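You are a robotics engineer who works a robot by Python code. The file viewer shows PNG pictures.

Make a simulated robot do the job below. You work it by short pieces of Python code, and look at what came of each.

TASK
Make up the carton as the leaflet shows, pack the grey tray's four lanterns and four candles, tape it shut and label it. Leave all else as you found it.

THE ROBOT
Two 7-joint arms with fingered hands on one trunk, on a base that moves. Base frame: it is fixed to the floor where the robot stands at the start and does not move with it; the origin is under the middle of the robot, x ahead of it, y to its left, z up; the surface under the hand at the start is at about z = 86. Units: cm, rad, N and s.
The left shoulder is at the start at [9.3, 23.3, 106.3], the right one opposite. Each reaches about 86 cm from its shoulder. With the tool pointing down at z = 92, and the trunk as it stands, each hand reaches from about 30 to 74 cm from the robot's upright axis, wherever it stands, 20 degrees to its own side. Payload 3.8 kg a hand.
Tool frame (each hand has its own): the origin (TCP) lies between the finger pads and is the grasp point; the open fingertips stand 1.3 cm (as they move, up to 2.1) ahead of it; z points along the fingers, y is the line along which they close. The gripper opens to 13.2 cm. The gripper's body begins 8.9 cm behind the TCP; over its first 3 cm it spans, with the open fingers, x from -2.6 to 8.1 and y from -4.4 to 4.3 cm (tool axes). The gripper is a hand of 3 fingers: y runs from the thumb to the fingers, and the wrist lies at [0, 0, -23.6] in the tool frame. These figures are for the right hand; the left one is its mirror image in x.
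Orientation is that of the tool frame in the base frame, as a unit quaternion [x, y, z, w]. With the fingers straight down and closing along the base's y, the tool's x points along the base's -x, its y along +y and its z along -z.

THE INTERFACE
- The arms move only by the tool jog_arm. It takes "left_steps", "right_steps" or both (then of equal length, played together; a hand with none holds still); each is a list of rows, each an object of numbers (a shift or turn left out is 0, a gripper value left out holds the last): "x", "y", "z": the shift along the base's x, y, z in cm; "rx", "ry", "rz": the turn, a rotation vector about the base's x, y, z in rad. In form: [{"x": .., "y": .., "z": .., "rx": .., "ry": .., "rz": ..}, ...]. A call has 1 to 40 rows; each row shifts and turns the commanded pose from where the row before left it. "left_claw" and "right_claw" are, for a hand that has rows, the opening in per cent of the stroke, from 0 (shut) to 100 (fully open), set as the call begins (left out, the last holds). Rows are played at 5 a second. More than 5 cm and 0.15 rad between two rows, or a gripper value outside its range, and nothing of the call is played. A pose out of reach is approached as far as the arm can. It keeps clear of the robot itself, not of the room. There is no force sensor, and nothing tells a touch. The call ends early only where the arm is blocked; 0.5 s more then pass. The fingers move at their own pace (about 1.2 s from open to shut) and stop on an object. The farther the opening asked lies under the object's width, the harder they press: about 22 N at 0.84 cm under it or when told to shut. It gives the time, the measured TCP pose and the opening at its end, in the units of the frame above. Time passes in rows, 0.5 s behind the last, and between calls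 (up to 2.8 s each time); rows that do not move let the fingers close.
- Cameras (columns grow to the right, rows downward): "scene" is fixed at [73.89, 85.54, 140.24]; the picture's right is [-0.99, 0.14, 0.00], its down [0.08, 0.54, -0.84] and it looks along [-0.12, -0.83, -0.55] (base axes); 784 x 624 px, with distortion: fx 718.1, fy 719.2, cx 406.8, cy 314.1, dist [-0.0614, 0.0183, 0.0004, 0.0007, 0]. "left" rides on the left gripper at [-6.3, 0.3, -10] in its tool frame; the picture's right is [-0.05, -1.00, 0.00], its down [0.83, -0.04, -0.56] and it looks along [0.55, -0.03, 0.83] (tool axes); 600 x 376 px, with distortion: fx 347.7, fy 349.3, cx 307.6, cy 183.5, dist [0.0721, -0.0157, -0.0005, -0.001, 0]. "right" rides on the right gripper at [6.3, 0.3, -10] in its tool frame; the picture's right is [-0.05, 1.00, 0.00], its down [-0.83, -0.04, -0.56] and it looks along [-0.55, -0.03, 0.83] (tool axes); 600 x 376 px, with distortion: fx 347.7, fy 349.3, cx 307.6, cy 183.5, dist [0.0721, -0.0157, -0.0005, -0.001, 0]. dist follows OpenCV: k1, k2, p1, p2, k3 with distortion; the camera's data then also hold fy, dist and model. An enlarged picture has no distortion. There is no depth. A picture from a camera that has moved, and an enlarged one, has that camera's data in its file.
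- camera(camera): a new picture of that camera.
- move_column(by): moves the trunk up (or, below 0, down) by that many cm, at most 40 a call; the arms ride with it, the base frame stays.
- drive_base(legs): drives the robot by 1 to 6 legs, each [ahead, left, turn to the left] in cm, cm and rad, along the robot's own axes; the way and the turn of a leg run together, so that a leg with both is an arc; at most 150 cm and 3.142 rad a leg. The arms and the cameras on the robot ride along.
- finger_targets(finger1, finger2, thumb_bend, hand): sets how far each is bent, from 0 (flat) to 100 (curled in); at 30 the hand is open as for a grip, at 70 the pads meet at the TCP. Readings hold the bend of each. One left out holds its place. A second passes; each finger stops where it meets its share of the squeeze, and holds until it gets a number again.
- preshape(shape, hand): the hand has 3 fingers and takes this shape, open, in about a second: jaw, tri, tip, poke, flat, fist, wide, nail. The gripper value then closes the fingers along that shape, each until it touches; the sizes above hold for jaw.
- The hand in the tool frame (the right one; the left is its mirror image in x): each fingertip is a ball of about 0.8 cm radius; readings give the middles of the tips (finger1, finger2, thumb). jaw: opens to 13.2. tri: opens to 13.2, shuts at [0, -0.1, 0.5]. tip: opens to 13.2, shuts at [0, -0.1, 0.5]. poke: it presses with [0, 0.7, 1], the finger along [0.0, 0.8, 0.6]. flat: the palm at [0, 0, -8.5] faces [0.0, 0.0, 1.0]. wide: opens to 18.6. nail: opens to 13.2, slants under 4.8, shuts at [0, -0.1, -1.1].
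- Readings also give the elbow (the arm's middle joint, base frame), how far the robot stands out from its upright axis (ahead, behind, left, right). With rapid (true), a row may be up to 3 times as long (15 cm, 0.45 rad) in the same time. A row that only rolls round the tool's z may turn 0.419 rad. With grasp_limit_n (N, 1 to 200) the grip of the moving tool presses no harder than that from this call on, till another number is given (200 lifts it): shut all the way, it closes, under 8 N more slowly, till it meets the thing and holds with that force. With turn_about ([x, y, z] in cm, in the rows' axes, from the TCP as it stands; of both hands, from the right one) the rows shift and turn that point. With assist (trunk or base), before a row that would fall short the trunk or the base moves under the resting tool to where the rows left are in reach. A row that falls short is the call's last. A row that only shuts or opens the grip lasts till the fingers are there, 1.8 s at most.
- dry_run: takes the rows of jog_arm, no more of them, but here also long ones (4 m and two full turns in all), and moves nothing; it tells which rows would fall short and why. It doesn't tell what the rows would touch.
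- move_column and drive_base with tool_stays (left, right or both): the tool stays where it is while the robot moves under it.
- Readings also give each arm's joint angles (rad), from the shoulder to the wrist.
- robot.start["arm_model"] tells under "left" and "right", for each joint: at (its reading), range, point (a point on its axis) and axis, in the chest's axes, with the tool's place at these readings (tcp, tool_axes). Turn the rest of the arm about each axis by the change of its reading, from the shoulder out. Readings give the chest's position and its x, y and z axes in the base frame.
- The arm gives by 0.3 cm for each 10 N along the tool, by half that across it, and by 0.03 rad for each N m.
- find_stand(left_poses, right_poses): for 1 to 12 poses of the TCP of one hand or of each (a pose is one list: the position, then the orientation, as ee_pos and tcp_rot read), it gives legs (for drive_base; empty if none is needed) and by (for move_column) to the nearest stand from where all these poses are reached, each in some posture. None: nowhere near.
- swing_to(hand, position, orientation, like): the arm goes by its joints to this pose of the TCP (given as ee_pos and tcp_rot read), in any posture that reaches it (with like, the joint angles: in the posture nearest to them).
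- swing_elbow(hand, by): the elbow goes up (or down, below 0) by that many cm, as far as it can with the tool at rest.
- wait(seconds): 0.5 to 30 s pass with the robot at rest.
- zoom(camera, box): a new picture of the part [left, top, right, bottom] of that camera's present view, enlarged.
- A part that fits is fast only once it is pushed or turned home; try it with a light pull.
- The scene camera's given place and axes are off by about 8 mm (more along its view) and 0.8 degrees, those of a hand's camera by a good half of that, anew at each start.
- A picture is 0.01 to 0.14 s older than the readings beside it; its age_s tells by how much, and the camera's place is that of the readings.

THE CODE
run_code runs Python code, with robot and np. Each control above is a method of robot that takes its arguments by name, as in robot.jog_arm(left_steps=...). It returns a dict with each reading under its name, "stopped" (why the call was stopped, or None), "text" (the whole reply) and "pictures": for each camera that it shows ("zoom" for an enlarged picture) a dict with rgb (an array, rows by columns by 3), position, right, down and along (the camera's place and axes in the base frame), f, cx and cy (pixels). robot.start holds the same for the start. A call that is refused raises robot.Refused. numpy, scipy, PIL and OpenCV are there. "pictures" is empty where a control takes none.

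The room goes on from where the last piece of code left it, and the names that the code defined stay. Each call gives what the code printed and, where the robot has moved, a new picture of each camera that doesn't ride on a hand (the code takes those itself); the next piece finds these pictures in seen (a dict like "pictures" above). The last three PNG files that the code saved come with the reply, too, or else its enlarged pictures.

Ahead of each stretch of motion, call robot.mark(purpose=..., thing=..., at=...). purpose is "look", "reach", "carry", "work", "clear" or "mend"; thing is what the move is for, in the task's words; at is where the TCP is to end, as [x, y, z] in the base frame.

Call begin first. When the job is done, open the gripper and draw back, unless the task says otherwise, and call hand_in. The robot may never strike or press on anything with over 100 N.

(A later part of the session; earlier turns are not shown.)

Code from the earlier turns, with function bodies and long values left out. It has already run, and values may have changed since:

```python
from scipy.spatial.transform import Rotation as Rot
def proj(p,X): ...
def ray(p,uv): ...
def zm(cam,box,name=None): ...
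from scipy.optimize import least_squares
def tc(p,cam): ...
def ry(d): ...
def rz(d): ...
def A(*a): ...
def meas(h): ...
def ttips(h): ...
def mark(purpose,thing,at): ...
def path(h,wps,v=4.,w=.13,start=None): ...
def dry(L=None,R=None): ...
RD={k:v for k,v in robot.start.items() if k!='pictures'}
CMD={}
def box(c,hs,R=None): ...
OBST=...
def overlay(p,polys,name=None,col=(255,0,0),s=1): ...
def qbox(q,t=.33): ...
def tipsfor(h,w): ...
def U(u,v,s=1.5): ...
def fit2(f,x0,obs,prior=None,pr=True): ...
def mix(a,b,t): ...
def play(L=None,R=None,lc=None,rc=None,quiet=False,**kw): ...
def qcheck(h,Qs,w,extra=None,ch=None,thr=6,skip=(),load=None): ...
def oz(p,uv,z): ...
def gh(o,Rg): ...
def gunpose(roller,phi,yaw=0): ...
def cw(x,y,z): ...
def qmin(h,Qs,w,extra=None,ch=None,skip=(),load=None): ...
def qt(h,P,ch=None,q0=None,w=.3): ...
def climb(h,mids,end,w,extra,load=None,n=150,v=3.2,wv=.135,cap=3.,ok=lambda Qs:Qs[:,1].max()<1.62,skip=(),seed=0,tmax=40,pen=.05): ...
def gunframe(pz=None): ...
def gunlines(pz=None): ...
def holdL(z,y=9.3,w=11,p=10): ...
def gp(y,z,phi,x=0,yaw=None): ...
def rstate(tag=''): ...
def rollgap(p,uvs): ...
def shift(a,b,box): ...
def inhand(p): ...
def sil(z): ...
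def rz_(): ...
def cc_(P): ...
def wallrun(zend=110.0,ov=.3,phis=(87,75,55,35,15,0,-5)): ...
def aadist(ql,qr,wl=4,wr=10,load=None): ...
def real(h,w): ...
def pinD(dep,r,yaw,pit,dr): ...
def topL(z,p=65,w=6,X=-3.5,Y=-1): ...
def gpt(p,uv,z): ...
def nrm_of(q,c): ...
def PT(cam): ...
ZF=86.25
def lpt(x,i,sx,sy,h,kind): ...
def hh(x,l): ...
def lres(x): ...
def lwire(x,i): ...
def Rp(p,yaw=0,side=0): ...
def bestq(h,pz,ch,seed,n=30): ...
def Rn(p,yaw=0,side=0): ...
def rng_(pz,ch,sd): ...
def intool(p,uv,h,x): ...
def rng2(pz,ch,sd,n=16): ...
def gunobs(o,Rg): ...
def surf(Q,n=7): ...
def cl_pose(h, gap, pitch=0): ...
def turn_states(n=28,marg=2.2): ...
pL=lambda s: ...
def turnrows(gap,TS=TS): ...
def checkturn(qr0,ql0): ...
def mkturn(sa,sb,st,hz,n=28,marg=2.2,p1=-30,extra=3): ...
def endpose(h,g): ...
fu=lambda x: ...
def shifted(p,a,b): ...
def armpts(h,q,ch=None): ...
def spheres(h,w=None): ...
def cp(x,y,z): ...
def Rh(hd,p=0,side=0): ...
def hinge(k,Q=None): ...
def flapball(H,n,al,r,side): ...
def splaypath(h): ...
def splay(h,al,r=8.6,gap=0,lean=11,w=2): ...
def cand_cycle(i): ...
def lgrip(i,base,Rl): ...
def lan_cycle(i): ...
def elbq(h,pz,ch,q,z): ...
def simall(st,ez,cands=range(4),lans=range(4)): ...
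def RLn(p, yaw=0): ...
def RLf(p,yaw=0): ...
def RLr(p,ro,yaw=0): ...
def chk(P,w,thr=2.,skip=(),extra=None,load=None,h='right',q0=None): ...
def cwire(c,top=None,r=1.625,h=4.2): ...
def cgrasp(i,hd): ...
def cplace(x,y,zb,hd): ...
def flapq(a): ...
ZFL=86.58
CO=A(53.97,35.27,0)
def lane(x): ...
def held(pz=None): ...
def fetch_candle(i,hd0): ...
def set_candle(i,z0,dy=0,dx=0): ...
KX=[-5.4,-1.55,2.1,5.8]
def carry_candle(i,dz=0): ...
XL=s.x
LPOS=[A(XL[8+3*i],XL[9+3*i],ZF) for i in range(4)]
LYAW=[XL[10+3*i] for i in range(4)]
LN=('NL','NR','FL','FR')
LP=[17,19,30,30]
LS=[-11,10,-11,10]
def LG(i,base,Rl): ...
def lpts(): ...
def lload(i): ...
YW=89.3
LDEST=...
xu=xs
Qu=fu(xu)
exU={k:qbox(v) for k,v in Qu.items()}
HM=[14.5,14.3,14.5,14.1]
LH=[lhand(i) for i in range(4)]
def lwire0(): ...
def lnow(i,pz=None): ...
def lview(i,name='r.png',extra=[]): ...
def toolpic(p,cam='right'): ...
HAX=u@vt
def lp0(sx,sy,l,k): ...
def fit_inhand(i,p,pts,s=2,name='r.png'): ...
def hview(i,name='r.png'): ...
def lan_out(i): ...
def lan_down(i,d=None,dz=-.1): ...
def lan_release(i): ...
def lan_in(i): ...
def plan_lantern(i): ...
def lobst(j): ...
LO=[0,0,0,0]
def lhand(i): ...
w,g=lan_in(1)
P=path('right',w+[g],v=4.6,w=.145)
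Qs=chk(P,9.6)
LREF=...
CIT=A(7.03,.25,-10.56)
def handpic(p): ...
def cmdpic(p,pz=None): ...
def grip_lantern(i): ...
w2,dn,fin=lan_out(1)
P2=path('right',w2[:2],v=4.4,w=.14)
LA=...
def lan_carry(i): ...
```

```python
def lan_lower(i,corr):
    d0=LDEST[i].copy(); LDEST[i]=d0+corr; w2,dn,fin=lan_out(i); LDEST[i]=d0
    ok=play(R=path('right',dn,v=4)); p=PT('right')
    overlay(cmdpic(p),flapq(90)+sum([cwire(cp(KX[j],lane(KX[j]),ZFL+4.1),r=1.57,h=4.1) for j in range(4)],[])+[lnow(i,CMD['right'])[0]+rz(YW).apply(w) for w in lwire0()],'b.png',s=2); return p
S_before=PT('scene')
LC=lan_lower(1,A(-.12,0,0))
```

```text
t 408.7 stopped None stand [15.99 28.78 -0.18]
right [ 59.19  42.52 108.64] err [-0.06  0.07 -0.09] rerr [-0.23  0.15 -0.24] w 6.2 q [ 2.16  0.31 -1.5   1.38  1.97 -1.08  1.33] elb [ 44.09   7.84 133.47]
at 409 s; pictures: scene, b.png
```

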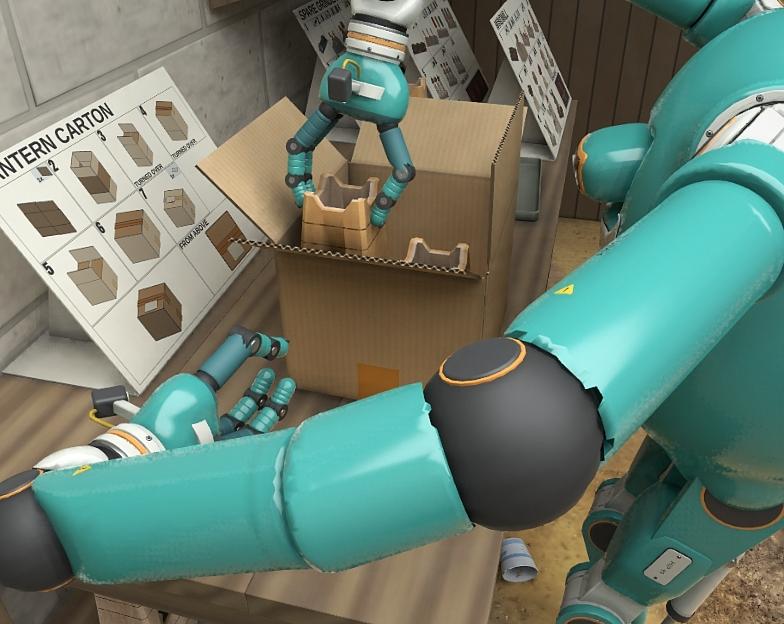

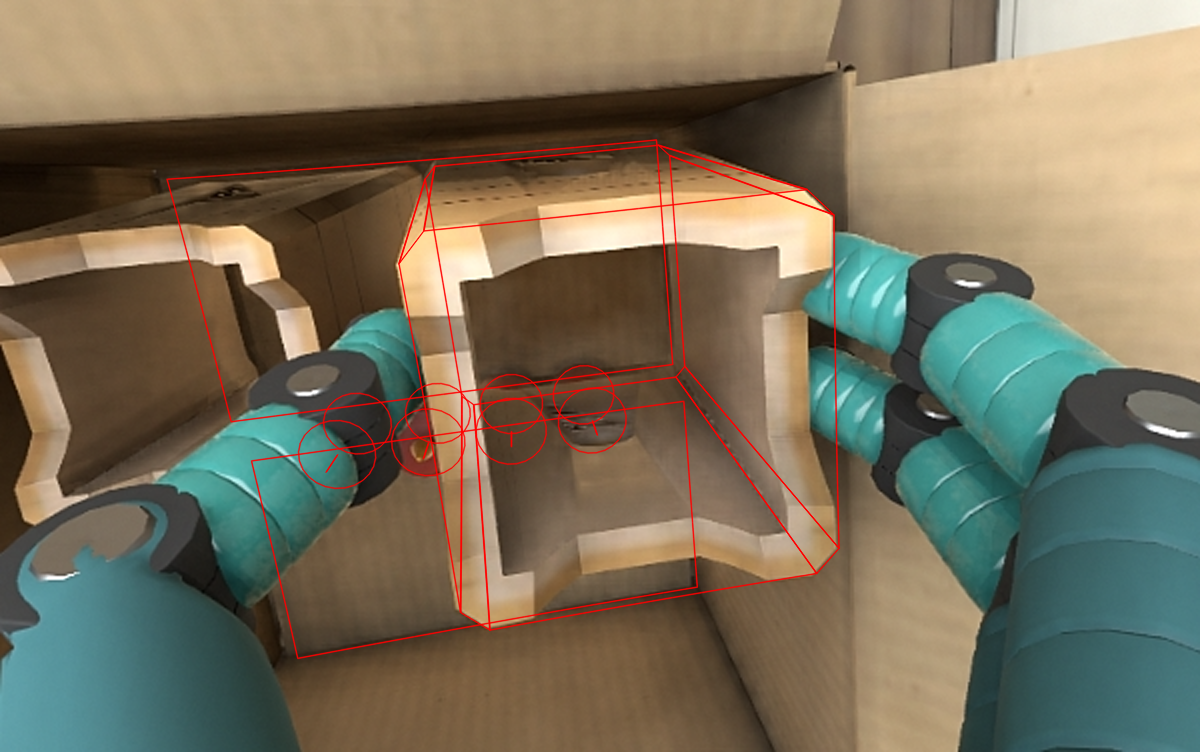

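```python
LD=lan_down(1,LDEST[1]+A(-.12,0,0),dz=-.05)
print(shift(LC,LD,(215,100,410,300)))
ps=PT('scene'); print('carton shift',shift(S_before,ps,(190,120,280,240)),'L0',shift(S_before,ps,(435,232,475,262)))
```

```text
t 410.0 stopped None stand [15.99 28.78 -0.18]
right [ 59.24  42.57 102.16] err [0.   0.12 0.44] rerr [-0.    0.25 -0.14] w 6.16 q [ 2.08  0.28 -1.58  1.43  1.87 -0.96  1.39] elb [ 45.15   8.18 130.81]
[0.55 0.18]
carton shift [ 0.03 -0.12] L0 [0.07 0.05]
at 410 s; pictures: scene, r.png
```

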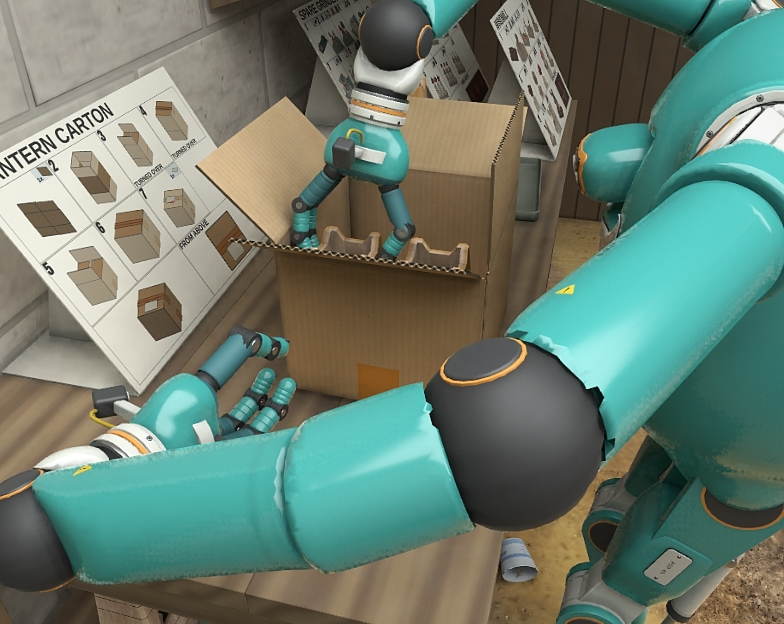

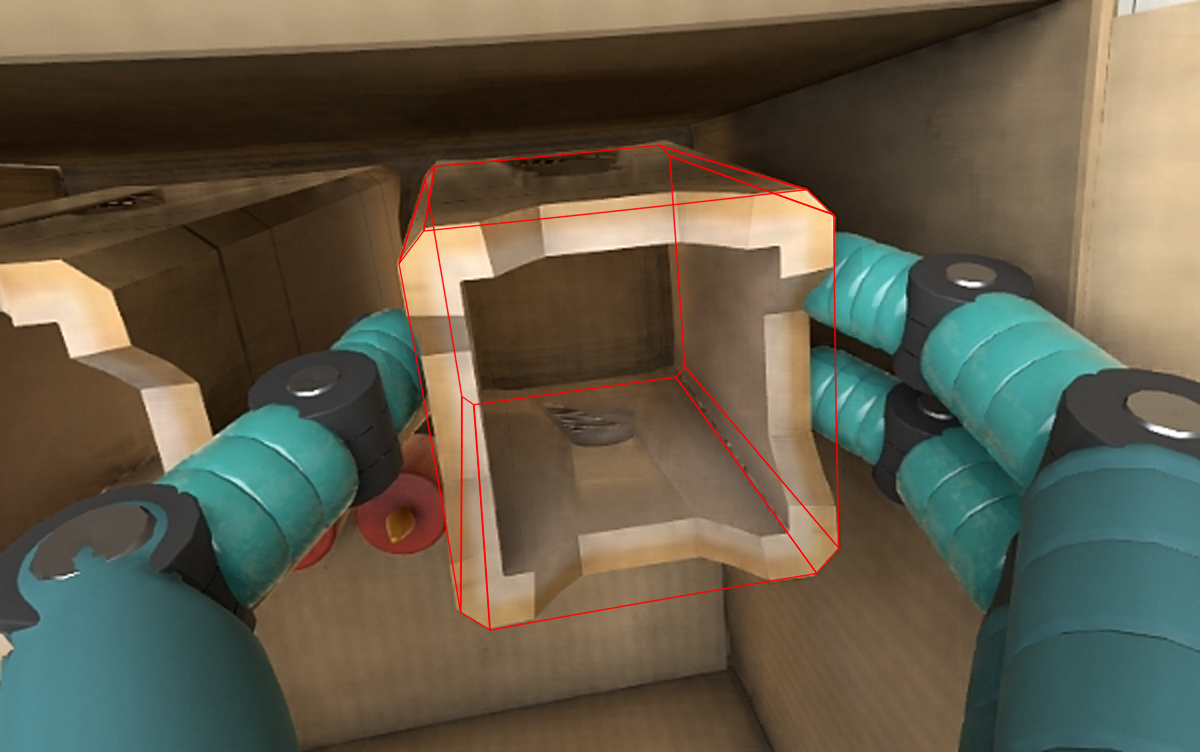

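```python
def lan_release(i,w=7.5):
    p,R=CMD['right']; sx=1 if i%2==0 else 0
    mark('clear','lantern',p+A(0,0,8))
    ok=play(R=[(p+A(0,0,.15),R)]*3,rc=w/13.2*100,quiet=True)
    up=[(p+A(.1*sx,0,2),R),(p+A(.3*sx,0,4.5),R),(p+A(2.*sx-.7,-1,8),R)]
    OBST.update(lobst(i)); chk(up,w,thr=.6)
    ok=play(R=up); q=PT('right')
    overlay(cmdpic(q),flapq(90)+[LDEST[j]+rz(YW).apply(w_) for j in range(i+1) for w_ in lwire0()],'r.png',s=2); return q
LE=lan_release(1)
HM[2]=14.7; LS[2]=-11; LH[2]=lhand(2)
P,Qs=plan_lantern(2)
```

```text
right 3 rows e0.00 q2 0.36 dq 0.05 |q6| 1.09 |q7| 1.4 elb [ 44.   6. 134.] {'L1c': (0.3, 0, 36), 'D': (0.3, 0, 30), 'Dn': (0.3, 0, 30)}
t 412.4 stopped None stand [15.99 28.78 -0.18]
right [ 58.62  41.58 109.58] err [ 0.08  0.13 -0.14] rerr [-0.23  0.15 -0.24] w 7.58 q [ 2.17  0.36 -1.49  1.43  1.97 -1.09  1.35] elb [ 43.46   6.78 134.63]
right 21 rows e0.00 q2 1.96 dq 0.17 |q6| 1.08 |q7| 1.9 elb [ 29. -23. 129.] {'FL': (0.7, 20, 38), 'FR': (1.4, 20, 32), 'An': (1.1, 4, 39)}
right 22 rows e0.00 q2 2.03 dq 0.16 |q6| 1.52 |q7| 1.9 elb [ 39.  -7. 137.] {'FR': (1.9, 0, 32), 'rimF': (1.2, 0, 61), 'rimL': (0.2, 0, 75), 'Bn': (1.8, 17, 59)}
right 8 rows e0.00 q2 0.85 dq 0.07 |q6| 1.25 |q7| 1.0 elb [ 42. -10. 128.] {'K0': (0.9, 7, 73), 'K1': (0.8, 5, 65), 'K2': (1.4, 7, 61), 'A': (1.0, 7, 39), 'An': (0.4, 4, 40), 'B': (0.7, 7, 33), 'Bn': (0.7, 7, 33)}
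right 1 rows e0.00 q2 0.81 dq 0.00 |q6| 0.92 |q7| 1.0 elb [ 42. -10. 128.] {'A': (0.6, 0, 38), 'An': (0.6, 0, 40), 'B': (0.7, 0, 33), 'Bn': (0.7, 0, 33)}
every row is in reach
right fingertips at the last pose, as now bent (base frame): [[59.9, -37.5, 100.9], [57.9, -36.9, 99.7], [60.6, -28.2, 102.0]]
at 412 s; pictures: scene, r.png
```

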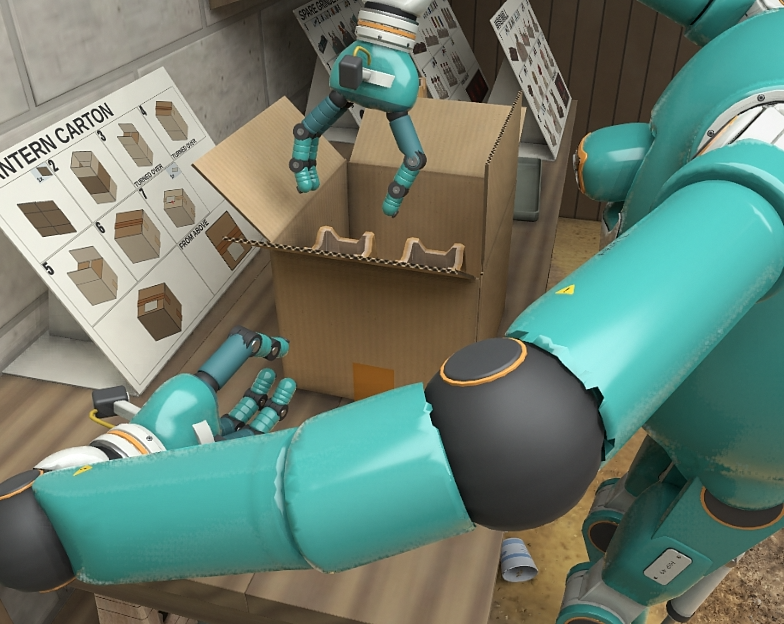

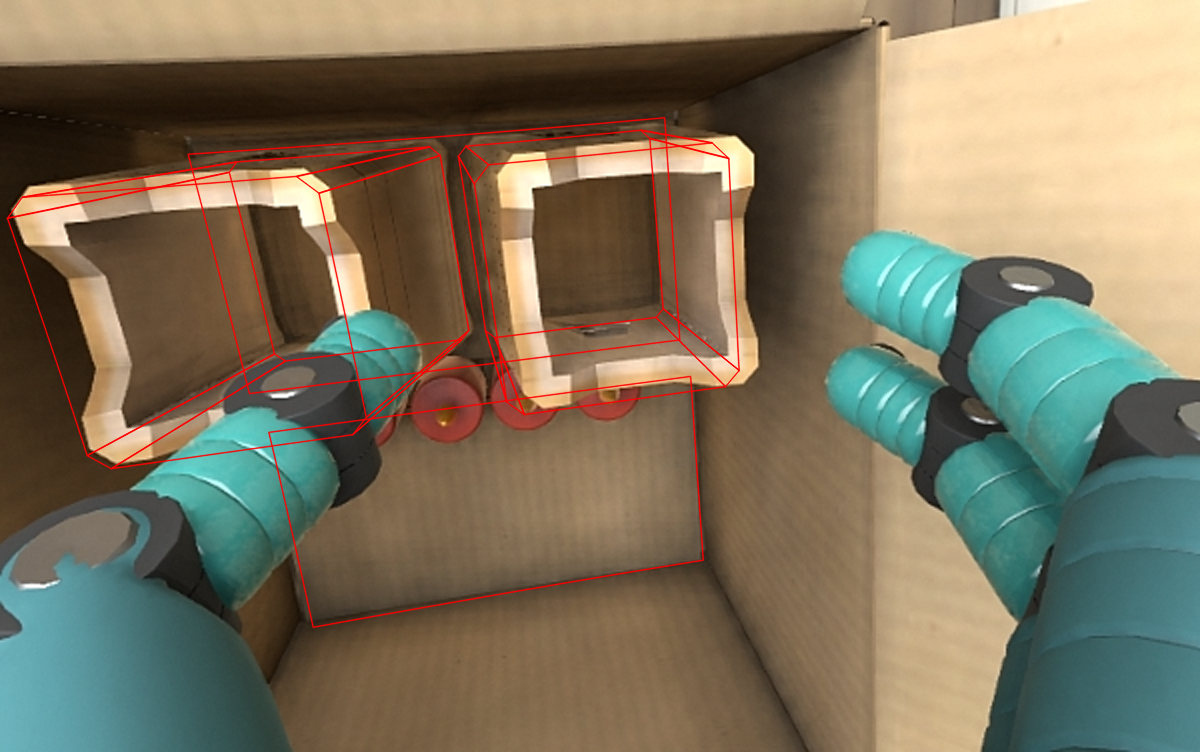

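```python
SU2=tc(zm('scene',[180,60,560,440]),'scene'); overlay(SU2,[Qu[k] for k in('An','Bn','Cn','Dn','C')],'a.png',s=1.5)
q=cmdpic(LE)
for nm,uv,z_ in(('far-right floor',(706,560),ZFL),('near-right floor',(305,621),ZFL),('near-left floor',(186,141),ZFL),('far-left floor',(678,114),ZFL),('K1 top',(447,410),90.7),('K2 top',(526,398),90.7),('K3 top',(607,389),90.7),('D top inner a',(874,300),105.5),('D top inner b',(872,700),105.5),('C top a',(5,67),105.1),('C top b',(860,28),105.1)):
    print(nm,(oz(q,U(*uv,2),z_)-CO).round(2),(oz(LE,U(*uv,2),z_)-CO).round(2))
for nm,uvs in(('L1',((515,154),(734,138),(742,385),(541,407))),('L0',((27,187),(312,170),(104,462)))): print(nm,[(oz(q,U(*uv,2),103.8)-CO).round(2).tolist() for uv in uvs])
print(LDEST[0]-CO,LDEST[1]-CO)
```

```text
far-right floor [ 11.01 -12.39  86.58] [ 11.22 -12.38  86.58]
near-right floor [-11.03 -11.58  86.58] [-10.73 -11.61  86.58]
near-left floor [-10.65  12.72  86.58] [-10.3   12.6   86.58]
far-left floor [11.47 11.91 86.58] [11.66 11.77 86.58]
K1 top [-1.34  0.09 90.7 ] [-1.03  0.06 90.7 ]
K2 top [ 2.26  0.1  90.7 ] [ 2.54  0.07 90.7 ]
K3 top [ 6.05 -0.05 90.7 ] [ 6.3  -0.07 90.7 ]
D top inner a [ 11.55   5.8  105.5 ] [ 11.74   5.83 105.5 ]
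D top inner b [ 11.25  -5.98 105.5 ] [ 11.47  -5.79 105.5 ]
C top a [ -6.25  12.64 105.1 ] [ -5.78  12.57 105.1 ]
C top b [ 11.41  12.04 105.1 ] [ 11.6   11.96 105.1 ]
L1 [[3.21, 10.26, 103.8], [8.73, 10.06, 103.8], [8.55, 3.54, 103.8], [2.94, 3.77, 103.8]]
L0 [[-7.34, 10.51, 103.8], [-1.5, 10.34, 103.8], [-7.68, 4.06, 103.8]]
[-4.73  7.06 86.58] [ 5.3   6.83 86.58]
at 412 s; pictures: a.png
```

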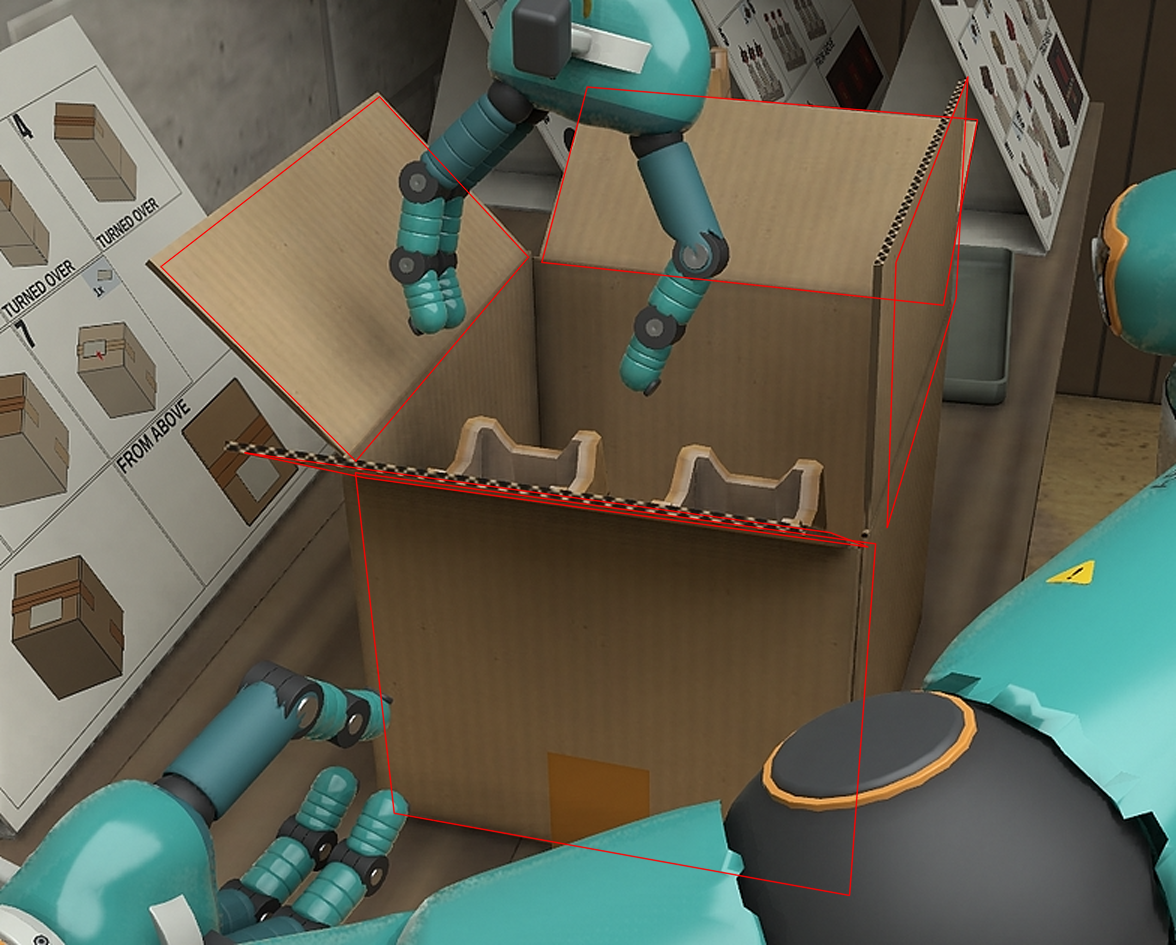

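```python
o2=[(SU2,'Dn',2,U(146,264)),(SU2,'Dn',3,U(375,94)),(SU2,'An',2,U(883,262)),(SU2,'An',3,U(966,82)),(SU2,'C',0,U(861,546)),(SU2,'Cn',2,U(222,448)),(SU2,'Bn',3,U(976,122))]
xs=fit2(fu,xu,o2,prior=lambda x:[(x[1]-xu[1]-.1)/.15]+list((x[[2,4,5,6,7,8,9,10,11,12]]-xu[[2,4,5,6,7,8,9,10,11,12]])/A(.02,.02,.02,.02,.3,3,.5,.3,.1,.1)))
dxu=xs-xu; print(dxu[:4].round(2))
xu=xs; Qu=fu(xu); exU={k:qbox(v) for k,v in Qu.items()}
CO_old=CO.copy(); CO=CO_old+A(.33,.1,0); DY=-1.15
mv=lambda p:CO+rz(DY).apply(p-CO_old)
LDEST=[mv(d) for d in LDEST]; YW=YW+DY; lane=lambda x:-.041*x
for j in range(4): OBST['K%d'%j]=box(cp(KX[j],lane(KX[j]),ZFL+2.),A(1.45,1.45,2.),rz(-2))
OBST.update(lobst(0)); OBST.update(lobst(1)); print([ (d-CO).round(2) for d in LDEST])
def lan_out(i):
    b=LPOS[i]; R0=rz(LYAW[i]); d=LDEST[i]; tl=lambda t,yw:rz(yw)*ry(-t); sg=1 if i<2 else -1
    w=[LG(i,b+R0.apply([-.5,-.3 if i==2 else .2,.8]),R0),LG(i,A(59.5,b[1]-1.8+(i-2)*1.6,ZF+1.4),R0),LG(i,A(52,b[1]-2+(i-2)*3.2,ZF+4),R0)]
    w+=[LG(i,A(46.5,b[1]*.4-4.5,97),rz(16)),LG(i,A(46.5,0,108.5),rz(44)),LG(i,A(49.5,9,114.6),tl(2,70)),LG(i,A(51+(d[0]-51)*.6+.8,21.5 if sg<0 else 25,113.5),tl(0,YW)),LG(i,A(d[0]+(1.2 if i%2==0 else -.2),d[1]-sg*1.,107),rz(YW))]
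    dn=[LG(i,A(d[0]+(.7 if i%2==0 else 0),d[1]-sg*.4,98),rz(YW)),LG(i,d+A(0,0,6.8),rz(YW))]
    return w,dn,[LG(i,d+A(0,0,1.2),rz(YW)),LG(i,d,rz(YW))]
LP[2]=28; LS[2]=-12; LO[2]=.5; LH[2]=lhand(2); print((LH[2][0]+LH[2][1].apply(tipsfor('right',6.7))).round(1).tolist())
P,Qs=plan_lantern(2)
qcheck('right',Qs,9.6,thr=4); print(np.array(Qs)[:,1].round(2))
```

```text
fit [ 54.4   35.39  95.82  -0.84  -0.17   0.15  88.93   2.04 -51.91 -57.29 -44.01  90.    90.  ] res [ 0.9 -0.1  0.6  0.4 -0.8  0.5 -0.8 -1.1 -0.4  0.   1.   0.4 -0.1 -0.   0.5  0.1  0.  -0.   0.  -0.6 -0.1  0.1 -0.2  0.   0. ]
[ 0.37  0.18  0.   -0.92]
[array([-4.59,  7.16, 86.58]), array([ 5.44,  6.72, 86.58]), array([-4.89, -6.74, 86.58]), array([ 5.06, -7.17, 86.58])]
[[2.0, -4.1, 14.5], [-0.1, -4.1, 13.3], [0.1, 4.1, 15.5]]
right 21 rows e0.00 q2 1.94 dq 0.17 |q6| 1.10 |q7| 1.9 elb [ 30. -22. 128.] {'FL': (0.6, 20, 38), 'FR': (1.3, 20, 32), 'An': (1.0, 4, 39)}
right 22 rows e0.00 q2 1.97 dq 0.15 |q6| 1.60 |q7| 1.8 elb [ 40.  -6. 137.] {'shelf': (1.4, 0, 17), 'FR': (1.5, 0, 32), 'rimF': (1.4, 0, 61), 'rimL': (0.6, 0, 75)}
right 8 rows e0.00 q2 0.80 dq 0.07 |q6| 1.30 |q7| 1.1 elb [ 43.  -9. 128.] {'K0': (0.9, 7, 69), 'K1': (0.8, 5, 61), 'K2': (1.4, 7, 61), 'A': (1.0, 6, 38), 'An': (0.5, 4, 40), 'B': (0.7, 4, 78), 'Bn': (1.3, 7, 33)}
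right 1 rows e0.00 q2 0.77 dq 0.00 |q6| 0.97 |q7| 1.1 elb [ 43.  -9. 128.] {'A': (0.6, 0, 38), 'An': (0.6, 0, 40), 'B': (1.3, 0, 33), 'Bn': (1.3, 0, 33)}
every row is in reach
right fingertips at the last pose, as now bent (base frame): [[60.4, -37.6, 100.8], [58.4, -37.0, 99.7], [61.0, -28.4, 102.0]]
{'shelf': (2.0, 20, 17), 'bracket': (3.9, 20, 19), 'FL': (0.6, 20, 38), 'FR': (1.3, 20, 32)}
[0.49 0.62 0.75 0.88 1.01 1.15 1.28 1.42 1.54 1.66 1.77 1.88 1.91 1.93 1.94 1.85 1.76 1.66 1.56 1.45 1.34]
at 412 s; pictures: scene
```

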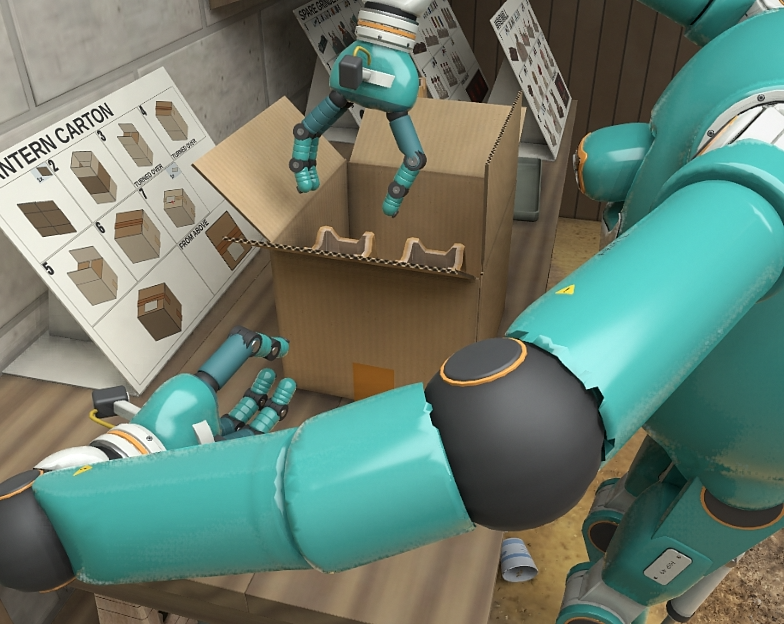

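```python
LP[2]=32; LO[2]=.9; HM[2]=14.55; LH[2]=lhand(2); print((LH[2][0]+LH[2][1].apply(tipsfor('right',6.7))).round(1).tolist())
def lan_in(i):
    g=LG(i,LPOS[i],rz(LYAW[i])); p,R0=CMD['right']; f=lambda t:mix(R0,g[1],t)
    pre=(g[0]-rz(LYAW[i]).apply([7.,0,0])+A(0,0,.8),g[1])
    w=[(A(53.5,min(p[1]-3,27),114),f(.1)),(A(50.5,12,116),f(.45)),(A(48,0,113),f(.8)),(A(50.5,pre[0][1]*.85,106),f(.97)),(A(55.5,pre[0][1]-.5,103),g[1])]
    return w+[pre],g
P,Qs=plan_lantern(2); qcheck('right',Qs,9.6,thr=4)
if qmin('right',Qs,9.6,exU,skip=('FL',))>1:
    mark('reach','lantern',P[-1][0]); ok=play(R=P[:-3],rc=9.6/13.2*100)
    Qs=chk(P[-3:],9.6,thr=4)
    if ok and qmin('right',Qs,9.6,exU,skip=('FL','FR'))>2: ok=play(R=P[-3:])
    pr_=PT('right'); LREF=pr_; overlay(cmdpic(pr_),sum([lwire(XL,j) for j in(2,3)],[]),'r.png',s=2)
```

```text
[[2.4, -4.1, 14.4], [0.4, -4.1, 13.1], [0.4, 4.1, 15.3]]
right 21 rows e0.00 q2 1.90 dq 0.16 |q6| 1.08 |q7| 1.9 elb [ 29. -23. 128.] {'FL': (0.6, 20, 38), 'FR': (1.2, 20, 32)}
right 22 rows e0.00 q2 2.01 dq 0.14 |q6| 1.53 |q7| 1.8 elb [ 40.  -7. 136.] {'shelf': (1.8, 12, 24), 'FR': (1.4, 0, 32), 'rimF': (1.4, 0, 61), 'rimL': (0.6, 0, 75)}
right 8 rows e0.00 q2 0.83 dq 0.07 |q6| 1.23 |q7| 1.0 elb [ 42. -10. 127.] {'K0': (0.9, 7, 69), 'K1': (0.8, 5, 61), 'K2': (1.4, 7, 61), 'A': (1.0, 6, 38), 'An': (0.5, 4, 40), 'B': (0.7, 4, 78), 'Bn': (0.8, 7, 57)}
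right 1 rows e0.00 q2 0.79 dq 0.00 |q6| 0.91 |q7| 1.0 elb [ 42. -10. 127.] {'A': (0.6, 0, 38), 'An': (0.6, 0, 40), 'B': (1.0, 0, 34), 'Bn': (0.8, 0, 57)}
every row is in reach
right fingertips at the last pose, as now bent (base frame): [[60.7, -37.7, 100.7], [58.8, -37.1, 99.5], [61.3, -28.4, 101.9]]
{'shelf': (3.0, 20, 17), 'FL': (0.6, 20, 38), 'FR': (1.2, 20, 32)}
t 416.9 stopped None stand [15.99 28.78 -0.18]
right [ 58.27  -8.9  102.6 ] err [-0.18 -0.04  0.11] rerr [-0.02  0.2   0.1 ] w 9.42 q [ 1.77  1.66 -1.73  2.01  1.81 -0.72  1.87] elb [ 19.59 -25.59 129.55]
right 3 rows e0.00 q2 1.57 dq 0.14 |q6| 0.71 |q7| 1.9 elb [ 29. -23. 128.] {'shelf': (3.0, 2, 17), 'FL': (0.6, 2, 38), 'FR': (1.2, 2, 32)}
t 418.0 stopped None stand [15.99 28.78 -0.18]
right [ 68.16  -8.03 101.54] err [-0.2  -0.13  0.37] rerr [0.17 0.36 0.17] w 9.42 q [ 1.78  1.36 -1.75  1.66  1.94 -0.71  1.75] elb [ 28.96 -22.68 128.42]
at 418 s; pictures: scene, r.png
```

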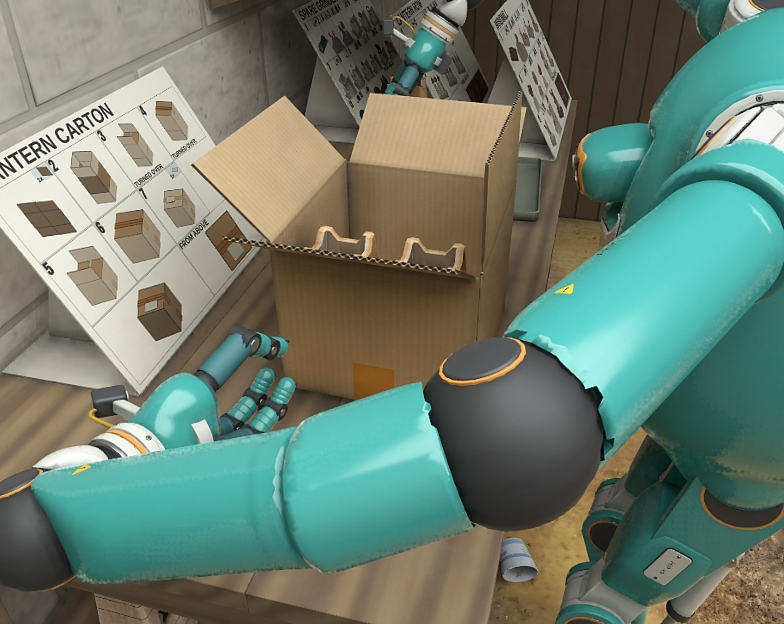

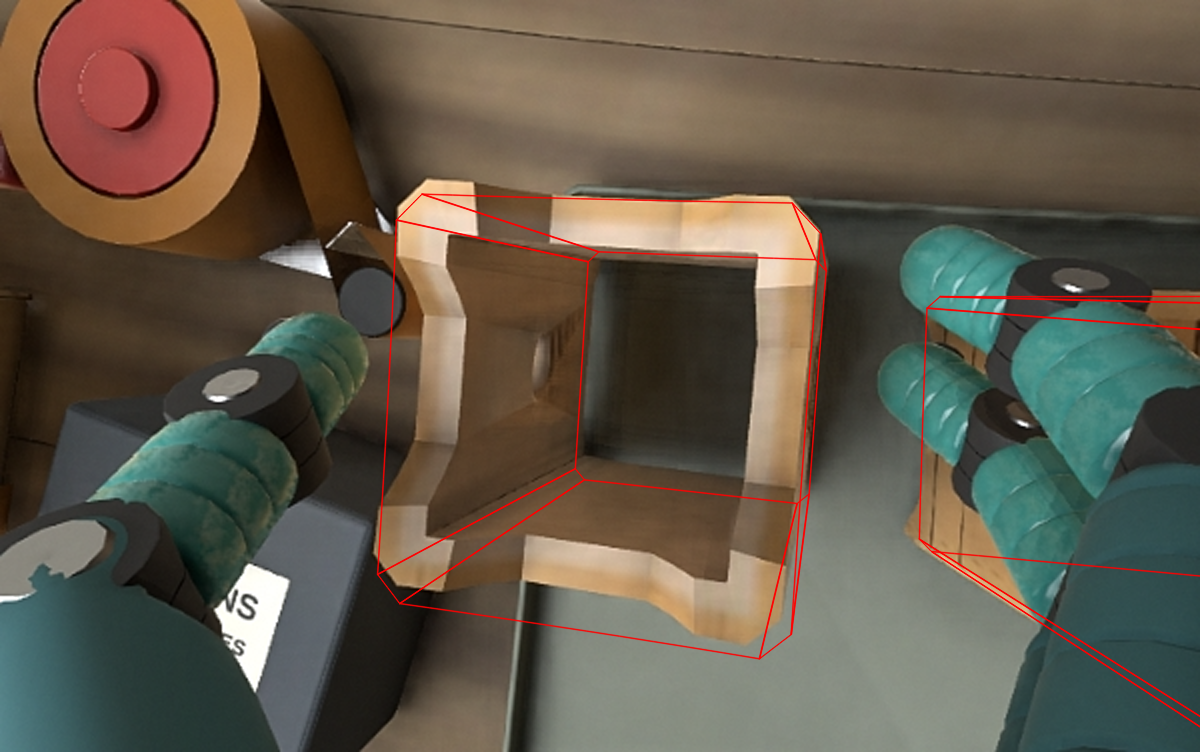

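```python
grip_lantern(2)
w2,dn,fin=lan_out(2)
mark('carry','lantern',fin[-1][0])
P2=path('right',w2[:3],v=4.4,w=.14); Q2=chk(P2,6.9,skip=('tray','table'),load=lload(2),thr=3)
if 6<RD['right_width']<7.5:
    ok=play(R=P2); LA=hview(2)
```

```text
w 6.37 [[1.23, 3.79, 0.45], [-1.23, 3.91, 0.58], [0.01, -4.26, 0.45]]
right 5 rows e0.00 q2 1.87 dq 0.14 |q6| 0.80 |q7| 1.8 elb [ 13. -26. 129.] {'shelf': (2.4, 0, 17), 'FR': (1.3, 0, 32), 'rimF': (1.4, 0, 61), 'rimL': (0.6, 0, 75)}
t 421.4 stopped None stand [15.98 28.78 -0.18]
right [ 52.65  -9.78 105.36] err [-0.02  0.13  0.19] rerr [0.01 0.09 0.09] w 6.34 q [ 1.82  1.87 -1.7   2.17  1.85 -0.81  1.83] elb [ 13.18 -25.83 129.47]
at 421 s; pictures: scene, r.png
```

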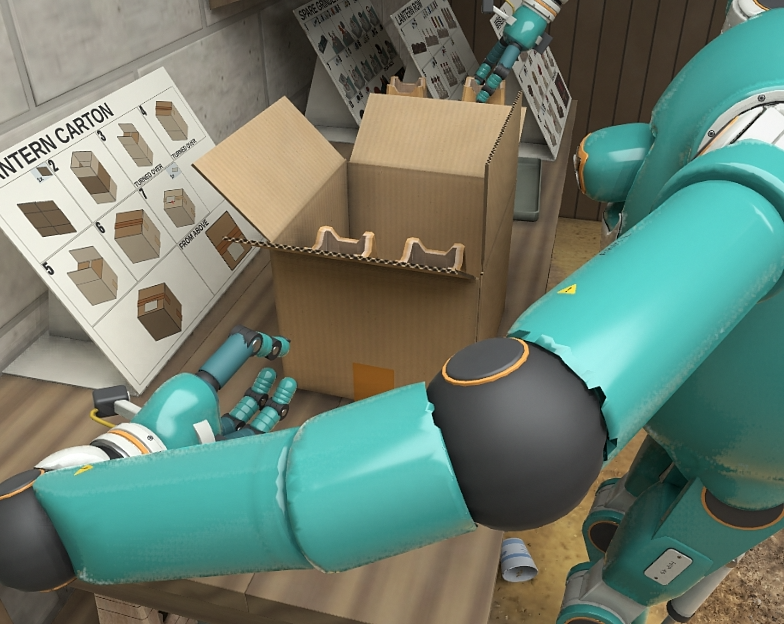

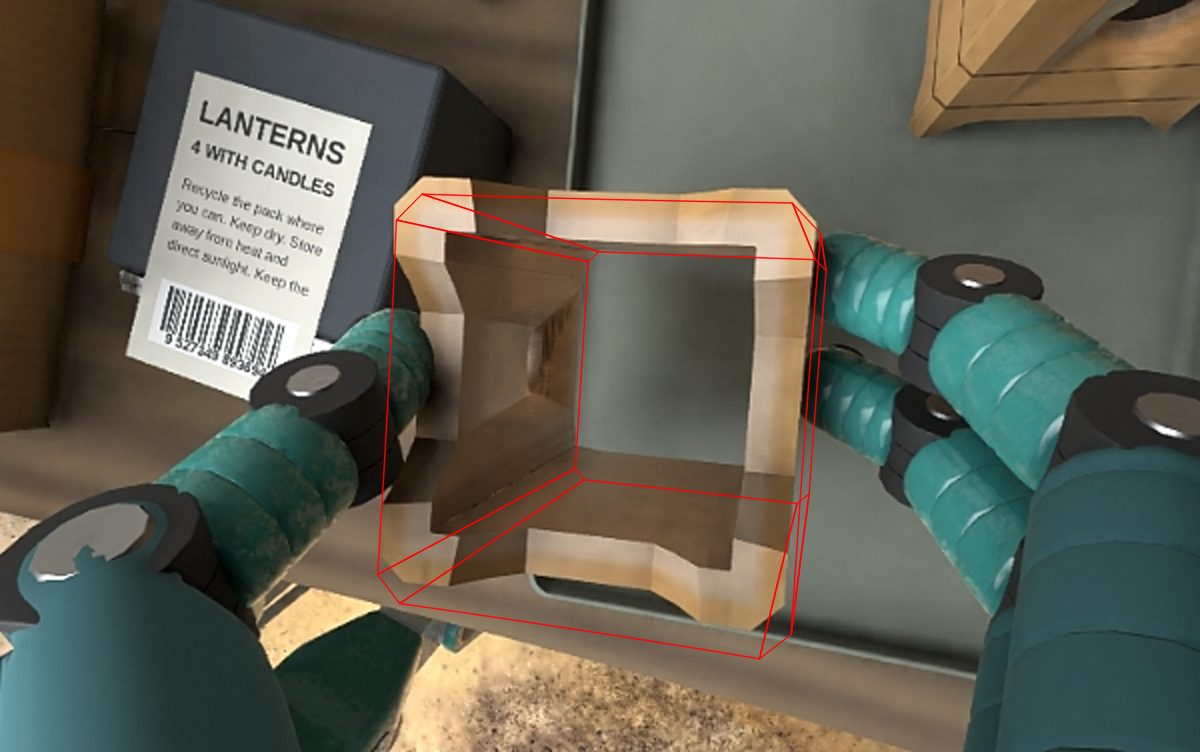

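```python
def fit_ih(i,p,pts,rs=.03,name=None):
    hp=handpic(p); R0=LH[i][1].inv(); t0=R0.apply(-LH[i][0]); X=np.array([lp0(*a) if isinstance(a,tuple) else a for a,uv in pts]); UV=np.array([U(*uv,2) for a,uv in pts]); c=A(0,0,14.5)
    def pose(x): R=R0*Rot.from_rotvec(x[3:]); return t0+R0.apply(c+x[:3])-R.apply(c),R
    def r(x):
        t,R=pose(x); return np.r_[(proj(hp,t+R.apply(X))-UV).ravel()/1.2,x[:3]/.5,x[3:5]/rs,x[5]/.03]
    so=least_squares(r,np.zeros(6),loss='soft_l1'); t,R=pose(so.x); print('shift',so.x[:3].round(2),'rot',np.degrees(so.x[3:]).round(1),'res',so.fun[:-6].round(1))
    LH[i]=(R.inv().apply(-t),R.inv())
    if name: overlay(hp,[t+R.apply(w) for w in lwire0()],name,s=2)
def backp(i,p,uv,h):
    hp=handpic(p); o,v=ray(hp,U(*uv,2)); o=LH[i][0]+LH[i][1].apply(o); v=LH[i][1].apply(np.array(v).reshape(3)); return o+v*(h-o[2])/v[2]
K8=[(1,1,5,'x'),(1,1,5,'y'),(1,-1,5,'x'),(1,-1,5,'y'),(-1,-1,5,'y'),(-1,-1,5,'x'),(-1,1,5,'x'),(-1,1,5,'y')]
fit_ih(2,LREF,list(zip(K8,[(428,180),(398,208),(792,197),(820,226),(781,622),(746,644),(398,584),(374,555)])),rs=.002)
ex3=[backp(2,LREF,(585,457),1.8)]+[backp(2,LREF,uv,XL[2]) for uv in((449,235),(758,254),(727,581),(427,536))]; print(np.round(ex3,2))
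fit_ih(2,LA,list(zip(K8[:4],[(423,178),(394,206),(789,189),(817,218)]))+[(ex3[0],(577,447))]*2+list(zip(ex3[1:],((445,232),(756,247),(730,570),(431,533)))),name='a.png')
```

```text
shift [ 0.17  0.08 -0.14] rot [-0.  -0.  -1.3] res [-0.8  0.2  1.  -1.  -0.1 -0.2 -0.5  0.6 -0.1 -0.2  1.3  0.3 -0.7  0.   0.4  0. ]
[[-3.65  3.64  1.8 ]
 [ 2.4   2.36 17.23]
 [ 2.4  -2.42 17.23]
 [-2.36 -2.42 17.23]
 [-2.38  2.35 17.23]]
shift [ 0.13  0.07 -0.06] rot [ 1.5 -1.2  0.9] res [-0.9 -0.2  0.6 -1.1 -0.2  0.  -0.4  0.6  0.1  0.1  0.1  0.1  0.2  0.1  0.1 -0.1  0.4  0.   0.   0.2]
at 421 s; pictures: a.png
```

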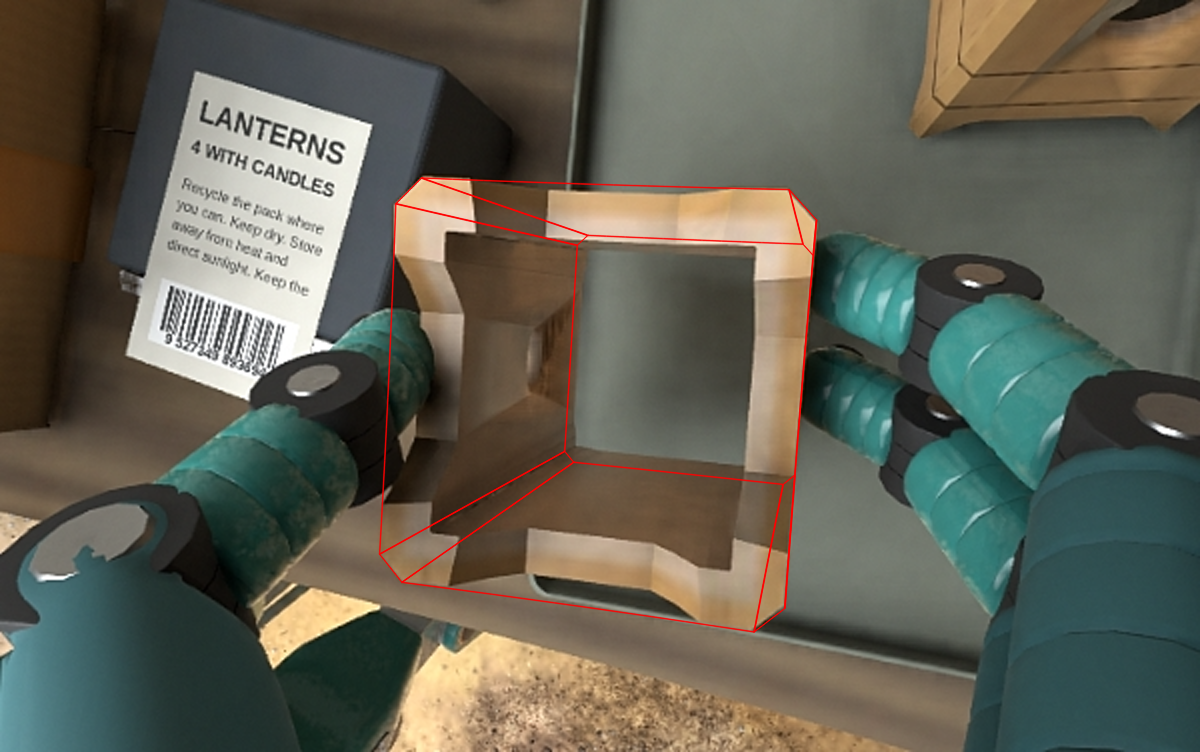

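```python
_lo=lan_out
def lan_out(i):
    w,dn,fin=_lo(i); b=LPOS[i]
    w[3]=LG(i,A(45.5,b[1]*.4-4.,97),rz(16)); w[4]=LG(i,A(45.3,0.5,108.8),rz(44)); return w,dn,fin
dn=lan_carry(2)
```

```text
right 18 rows e0.00 q2 2.03 dq 0.11 |q6| 1.55 |q7| 1.8 elb [ 40.  -7. 137.] {'Bn': (1.8, 13, 59)}
right 8 rows e0.00 q2 0.83 dq 0.07 |q6| 1.25 |q7| 1.1 elb [ 42. -10. 128.] {'K0': (0.9, 7, 69), 'K1': (0.9, 7, 61), 'A': (1.0, 7, 39), 'An': (0.5, 4, 40), 'B': (0.7, 4, 78), 'Bn': (1.1, 7, 57)}
every row is in reach
right fingertips at the last pose, as now bent (base frame): [[60.9, 8.3, 101.5], [60.2, 6.4, 100.2], [52.9, 9.7, 102.2]]
t 425.4 stopped None stand [15.99 28.79 -0.18]
right [ 50.63  29.97 122.27] err [-0.26 -0.03  0.15] rerr [-0.25  0.57 -0.08] w 6.29 q [ 2.14  0.81 -1.35  1.59  2.51 -1.3   1.04] elb [ 39.25  -7.37 137.22]
at 425 s; pictures: scene, r.png, b.png
```

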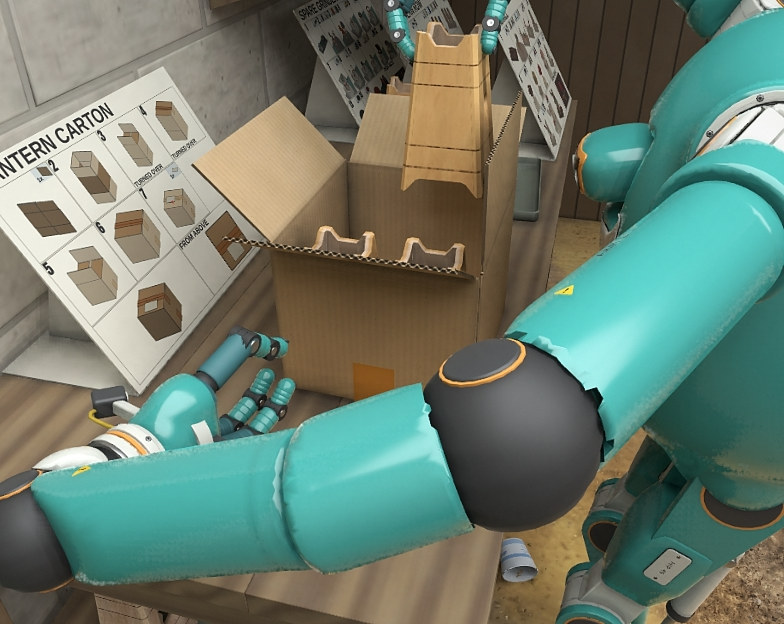

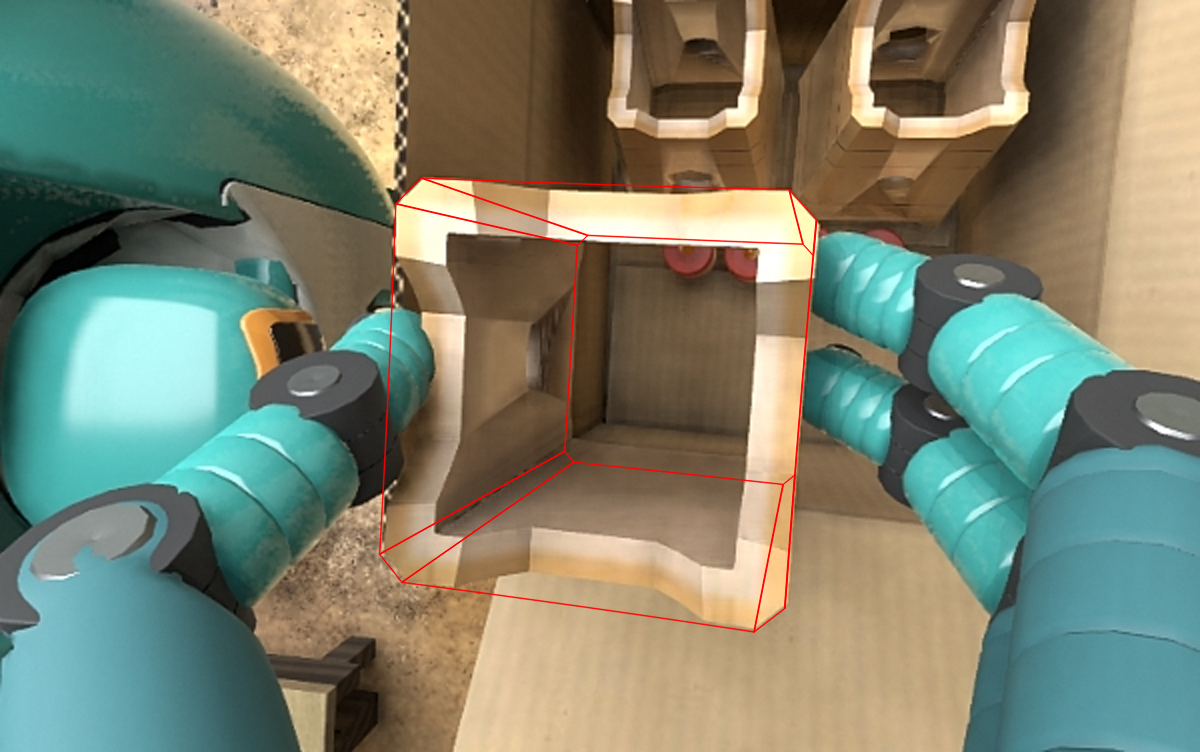

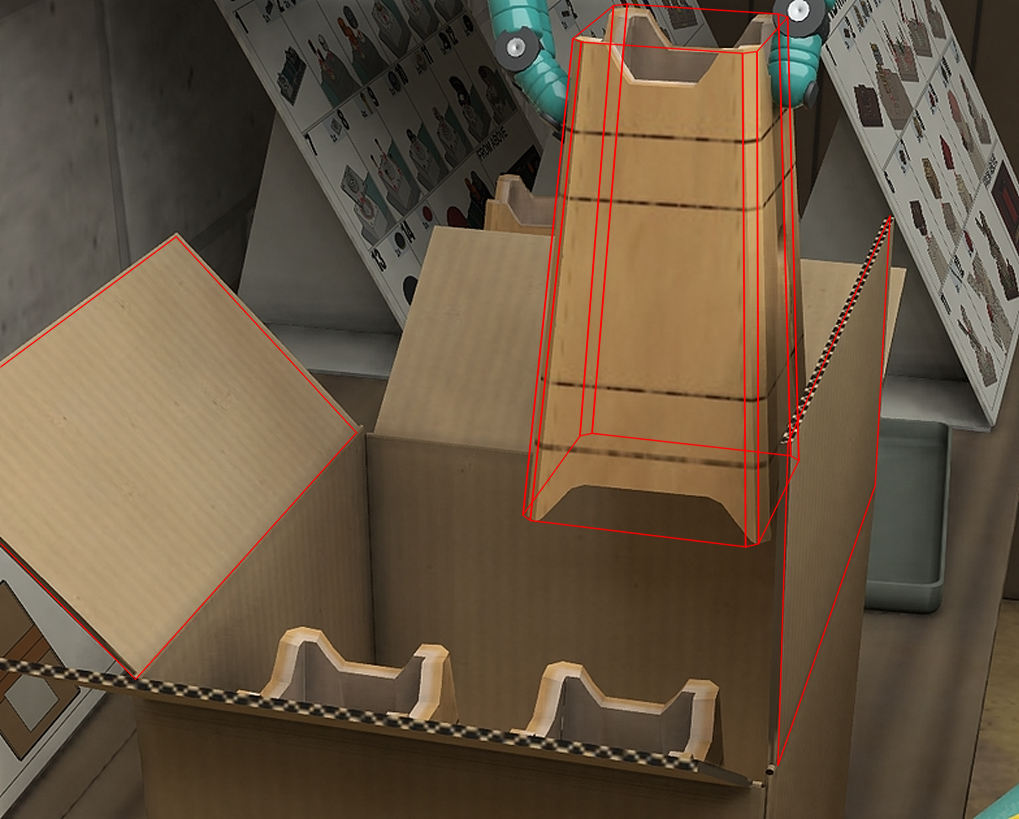

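```python
S_before=PT('scene')
LC=lan_lower(2,A(0,0,0))
```

```text
t 426.9 stopped None stand [15.99 28.78 -0.18]
right [ 49.45  29.16 108.68] err [-0.25  0.16  0.18] rerr [-0.03  0.44 -0.07] w 6.29 q [ 1.96  0.83 -1.48  1.86  2.33 -1.01  1.04] elb [ 40.84  -9.81 131.95]
at 427 s; pictures: scene, b.png
```

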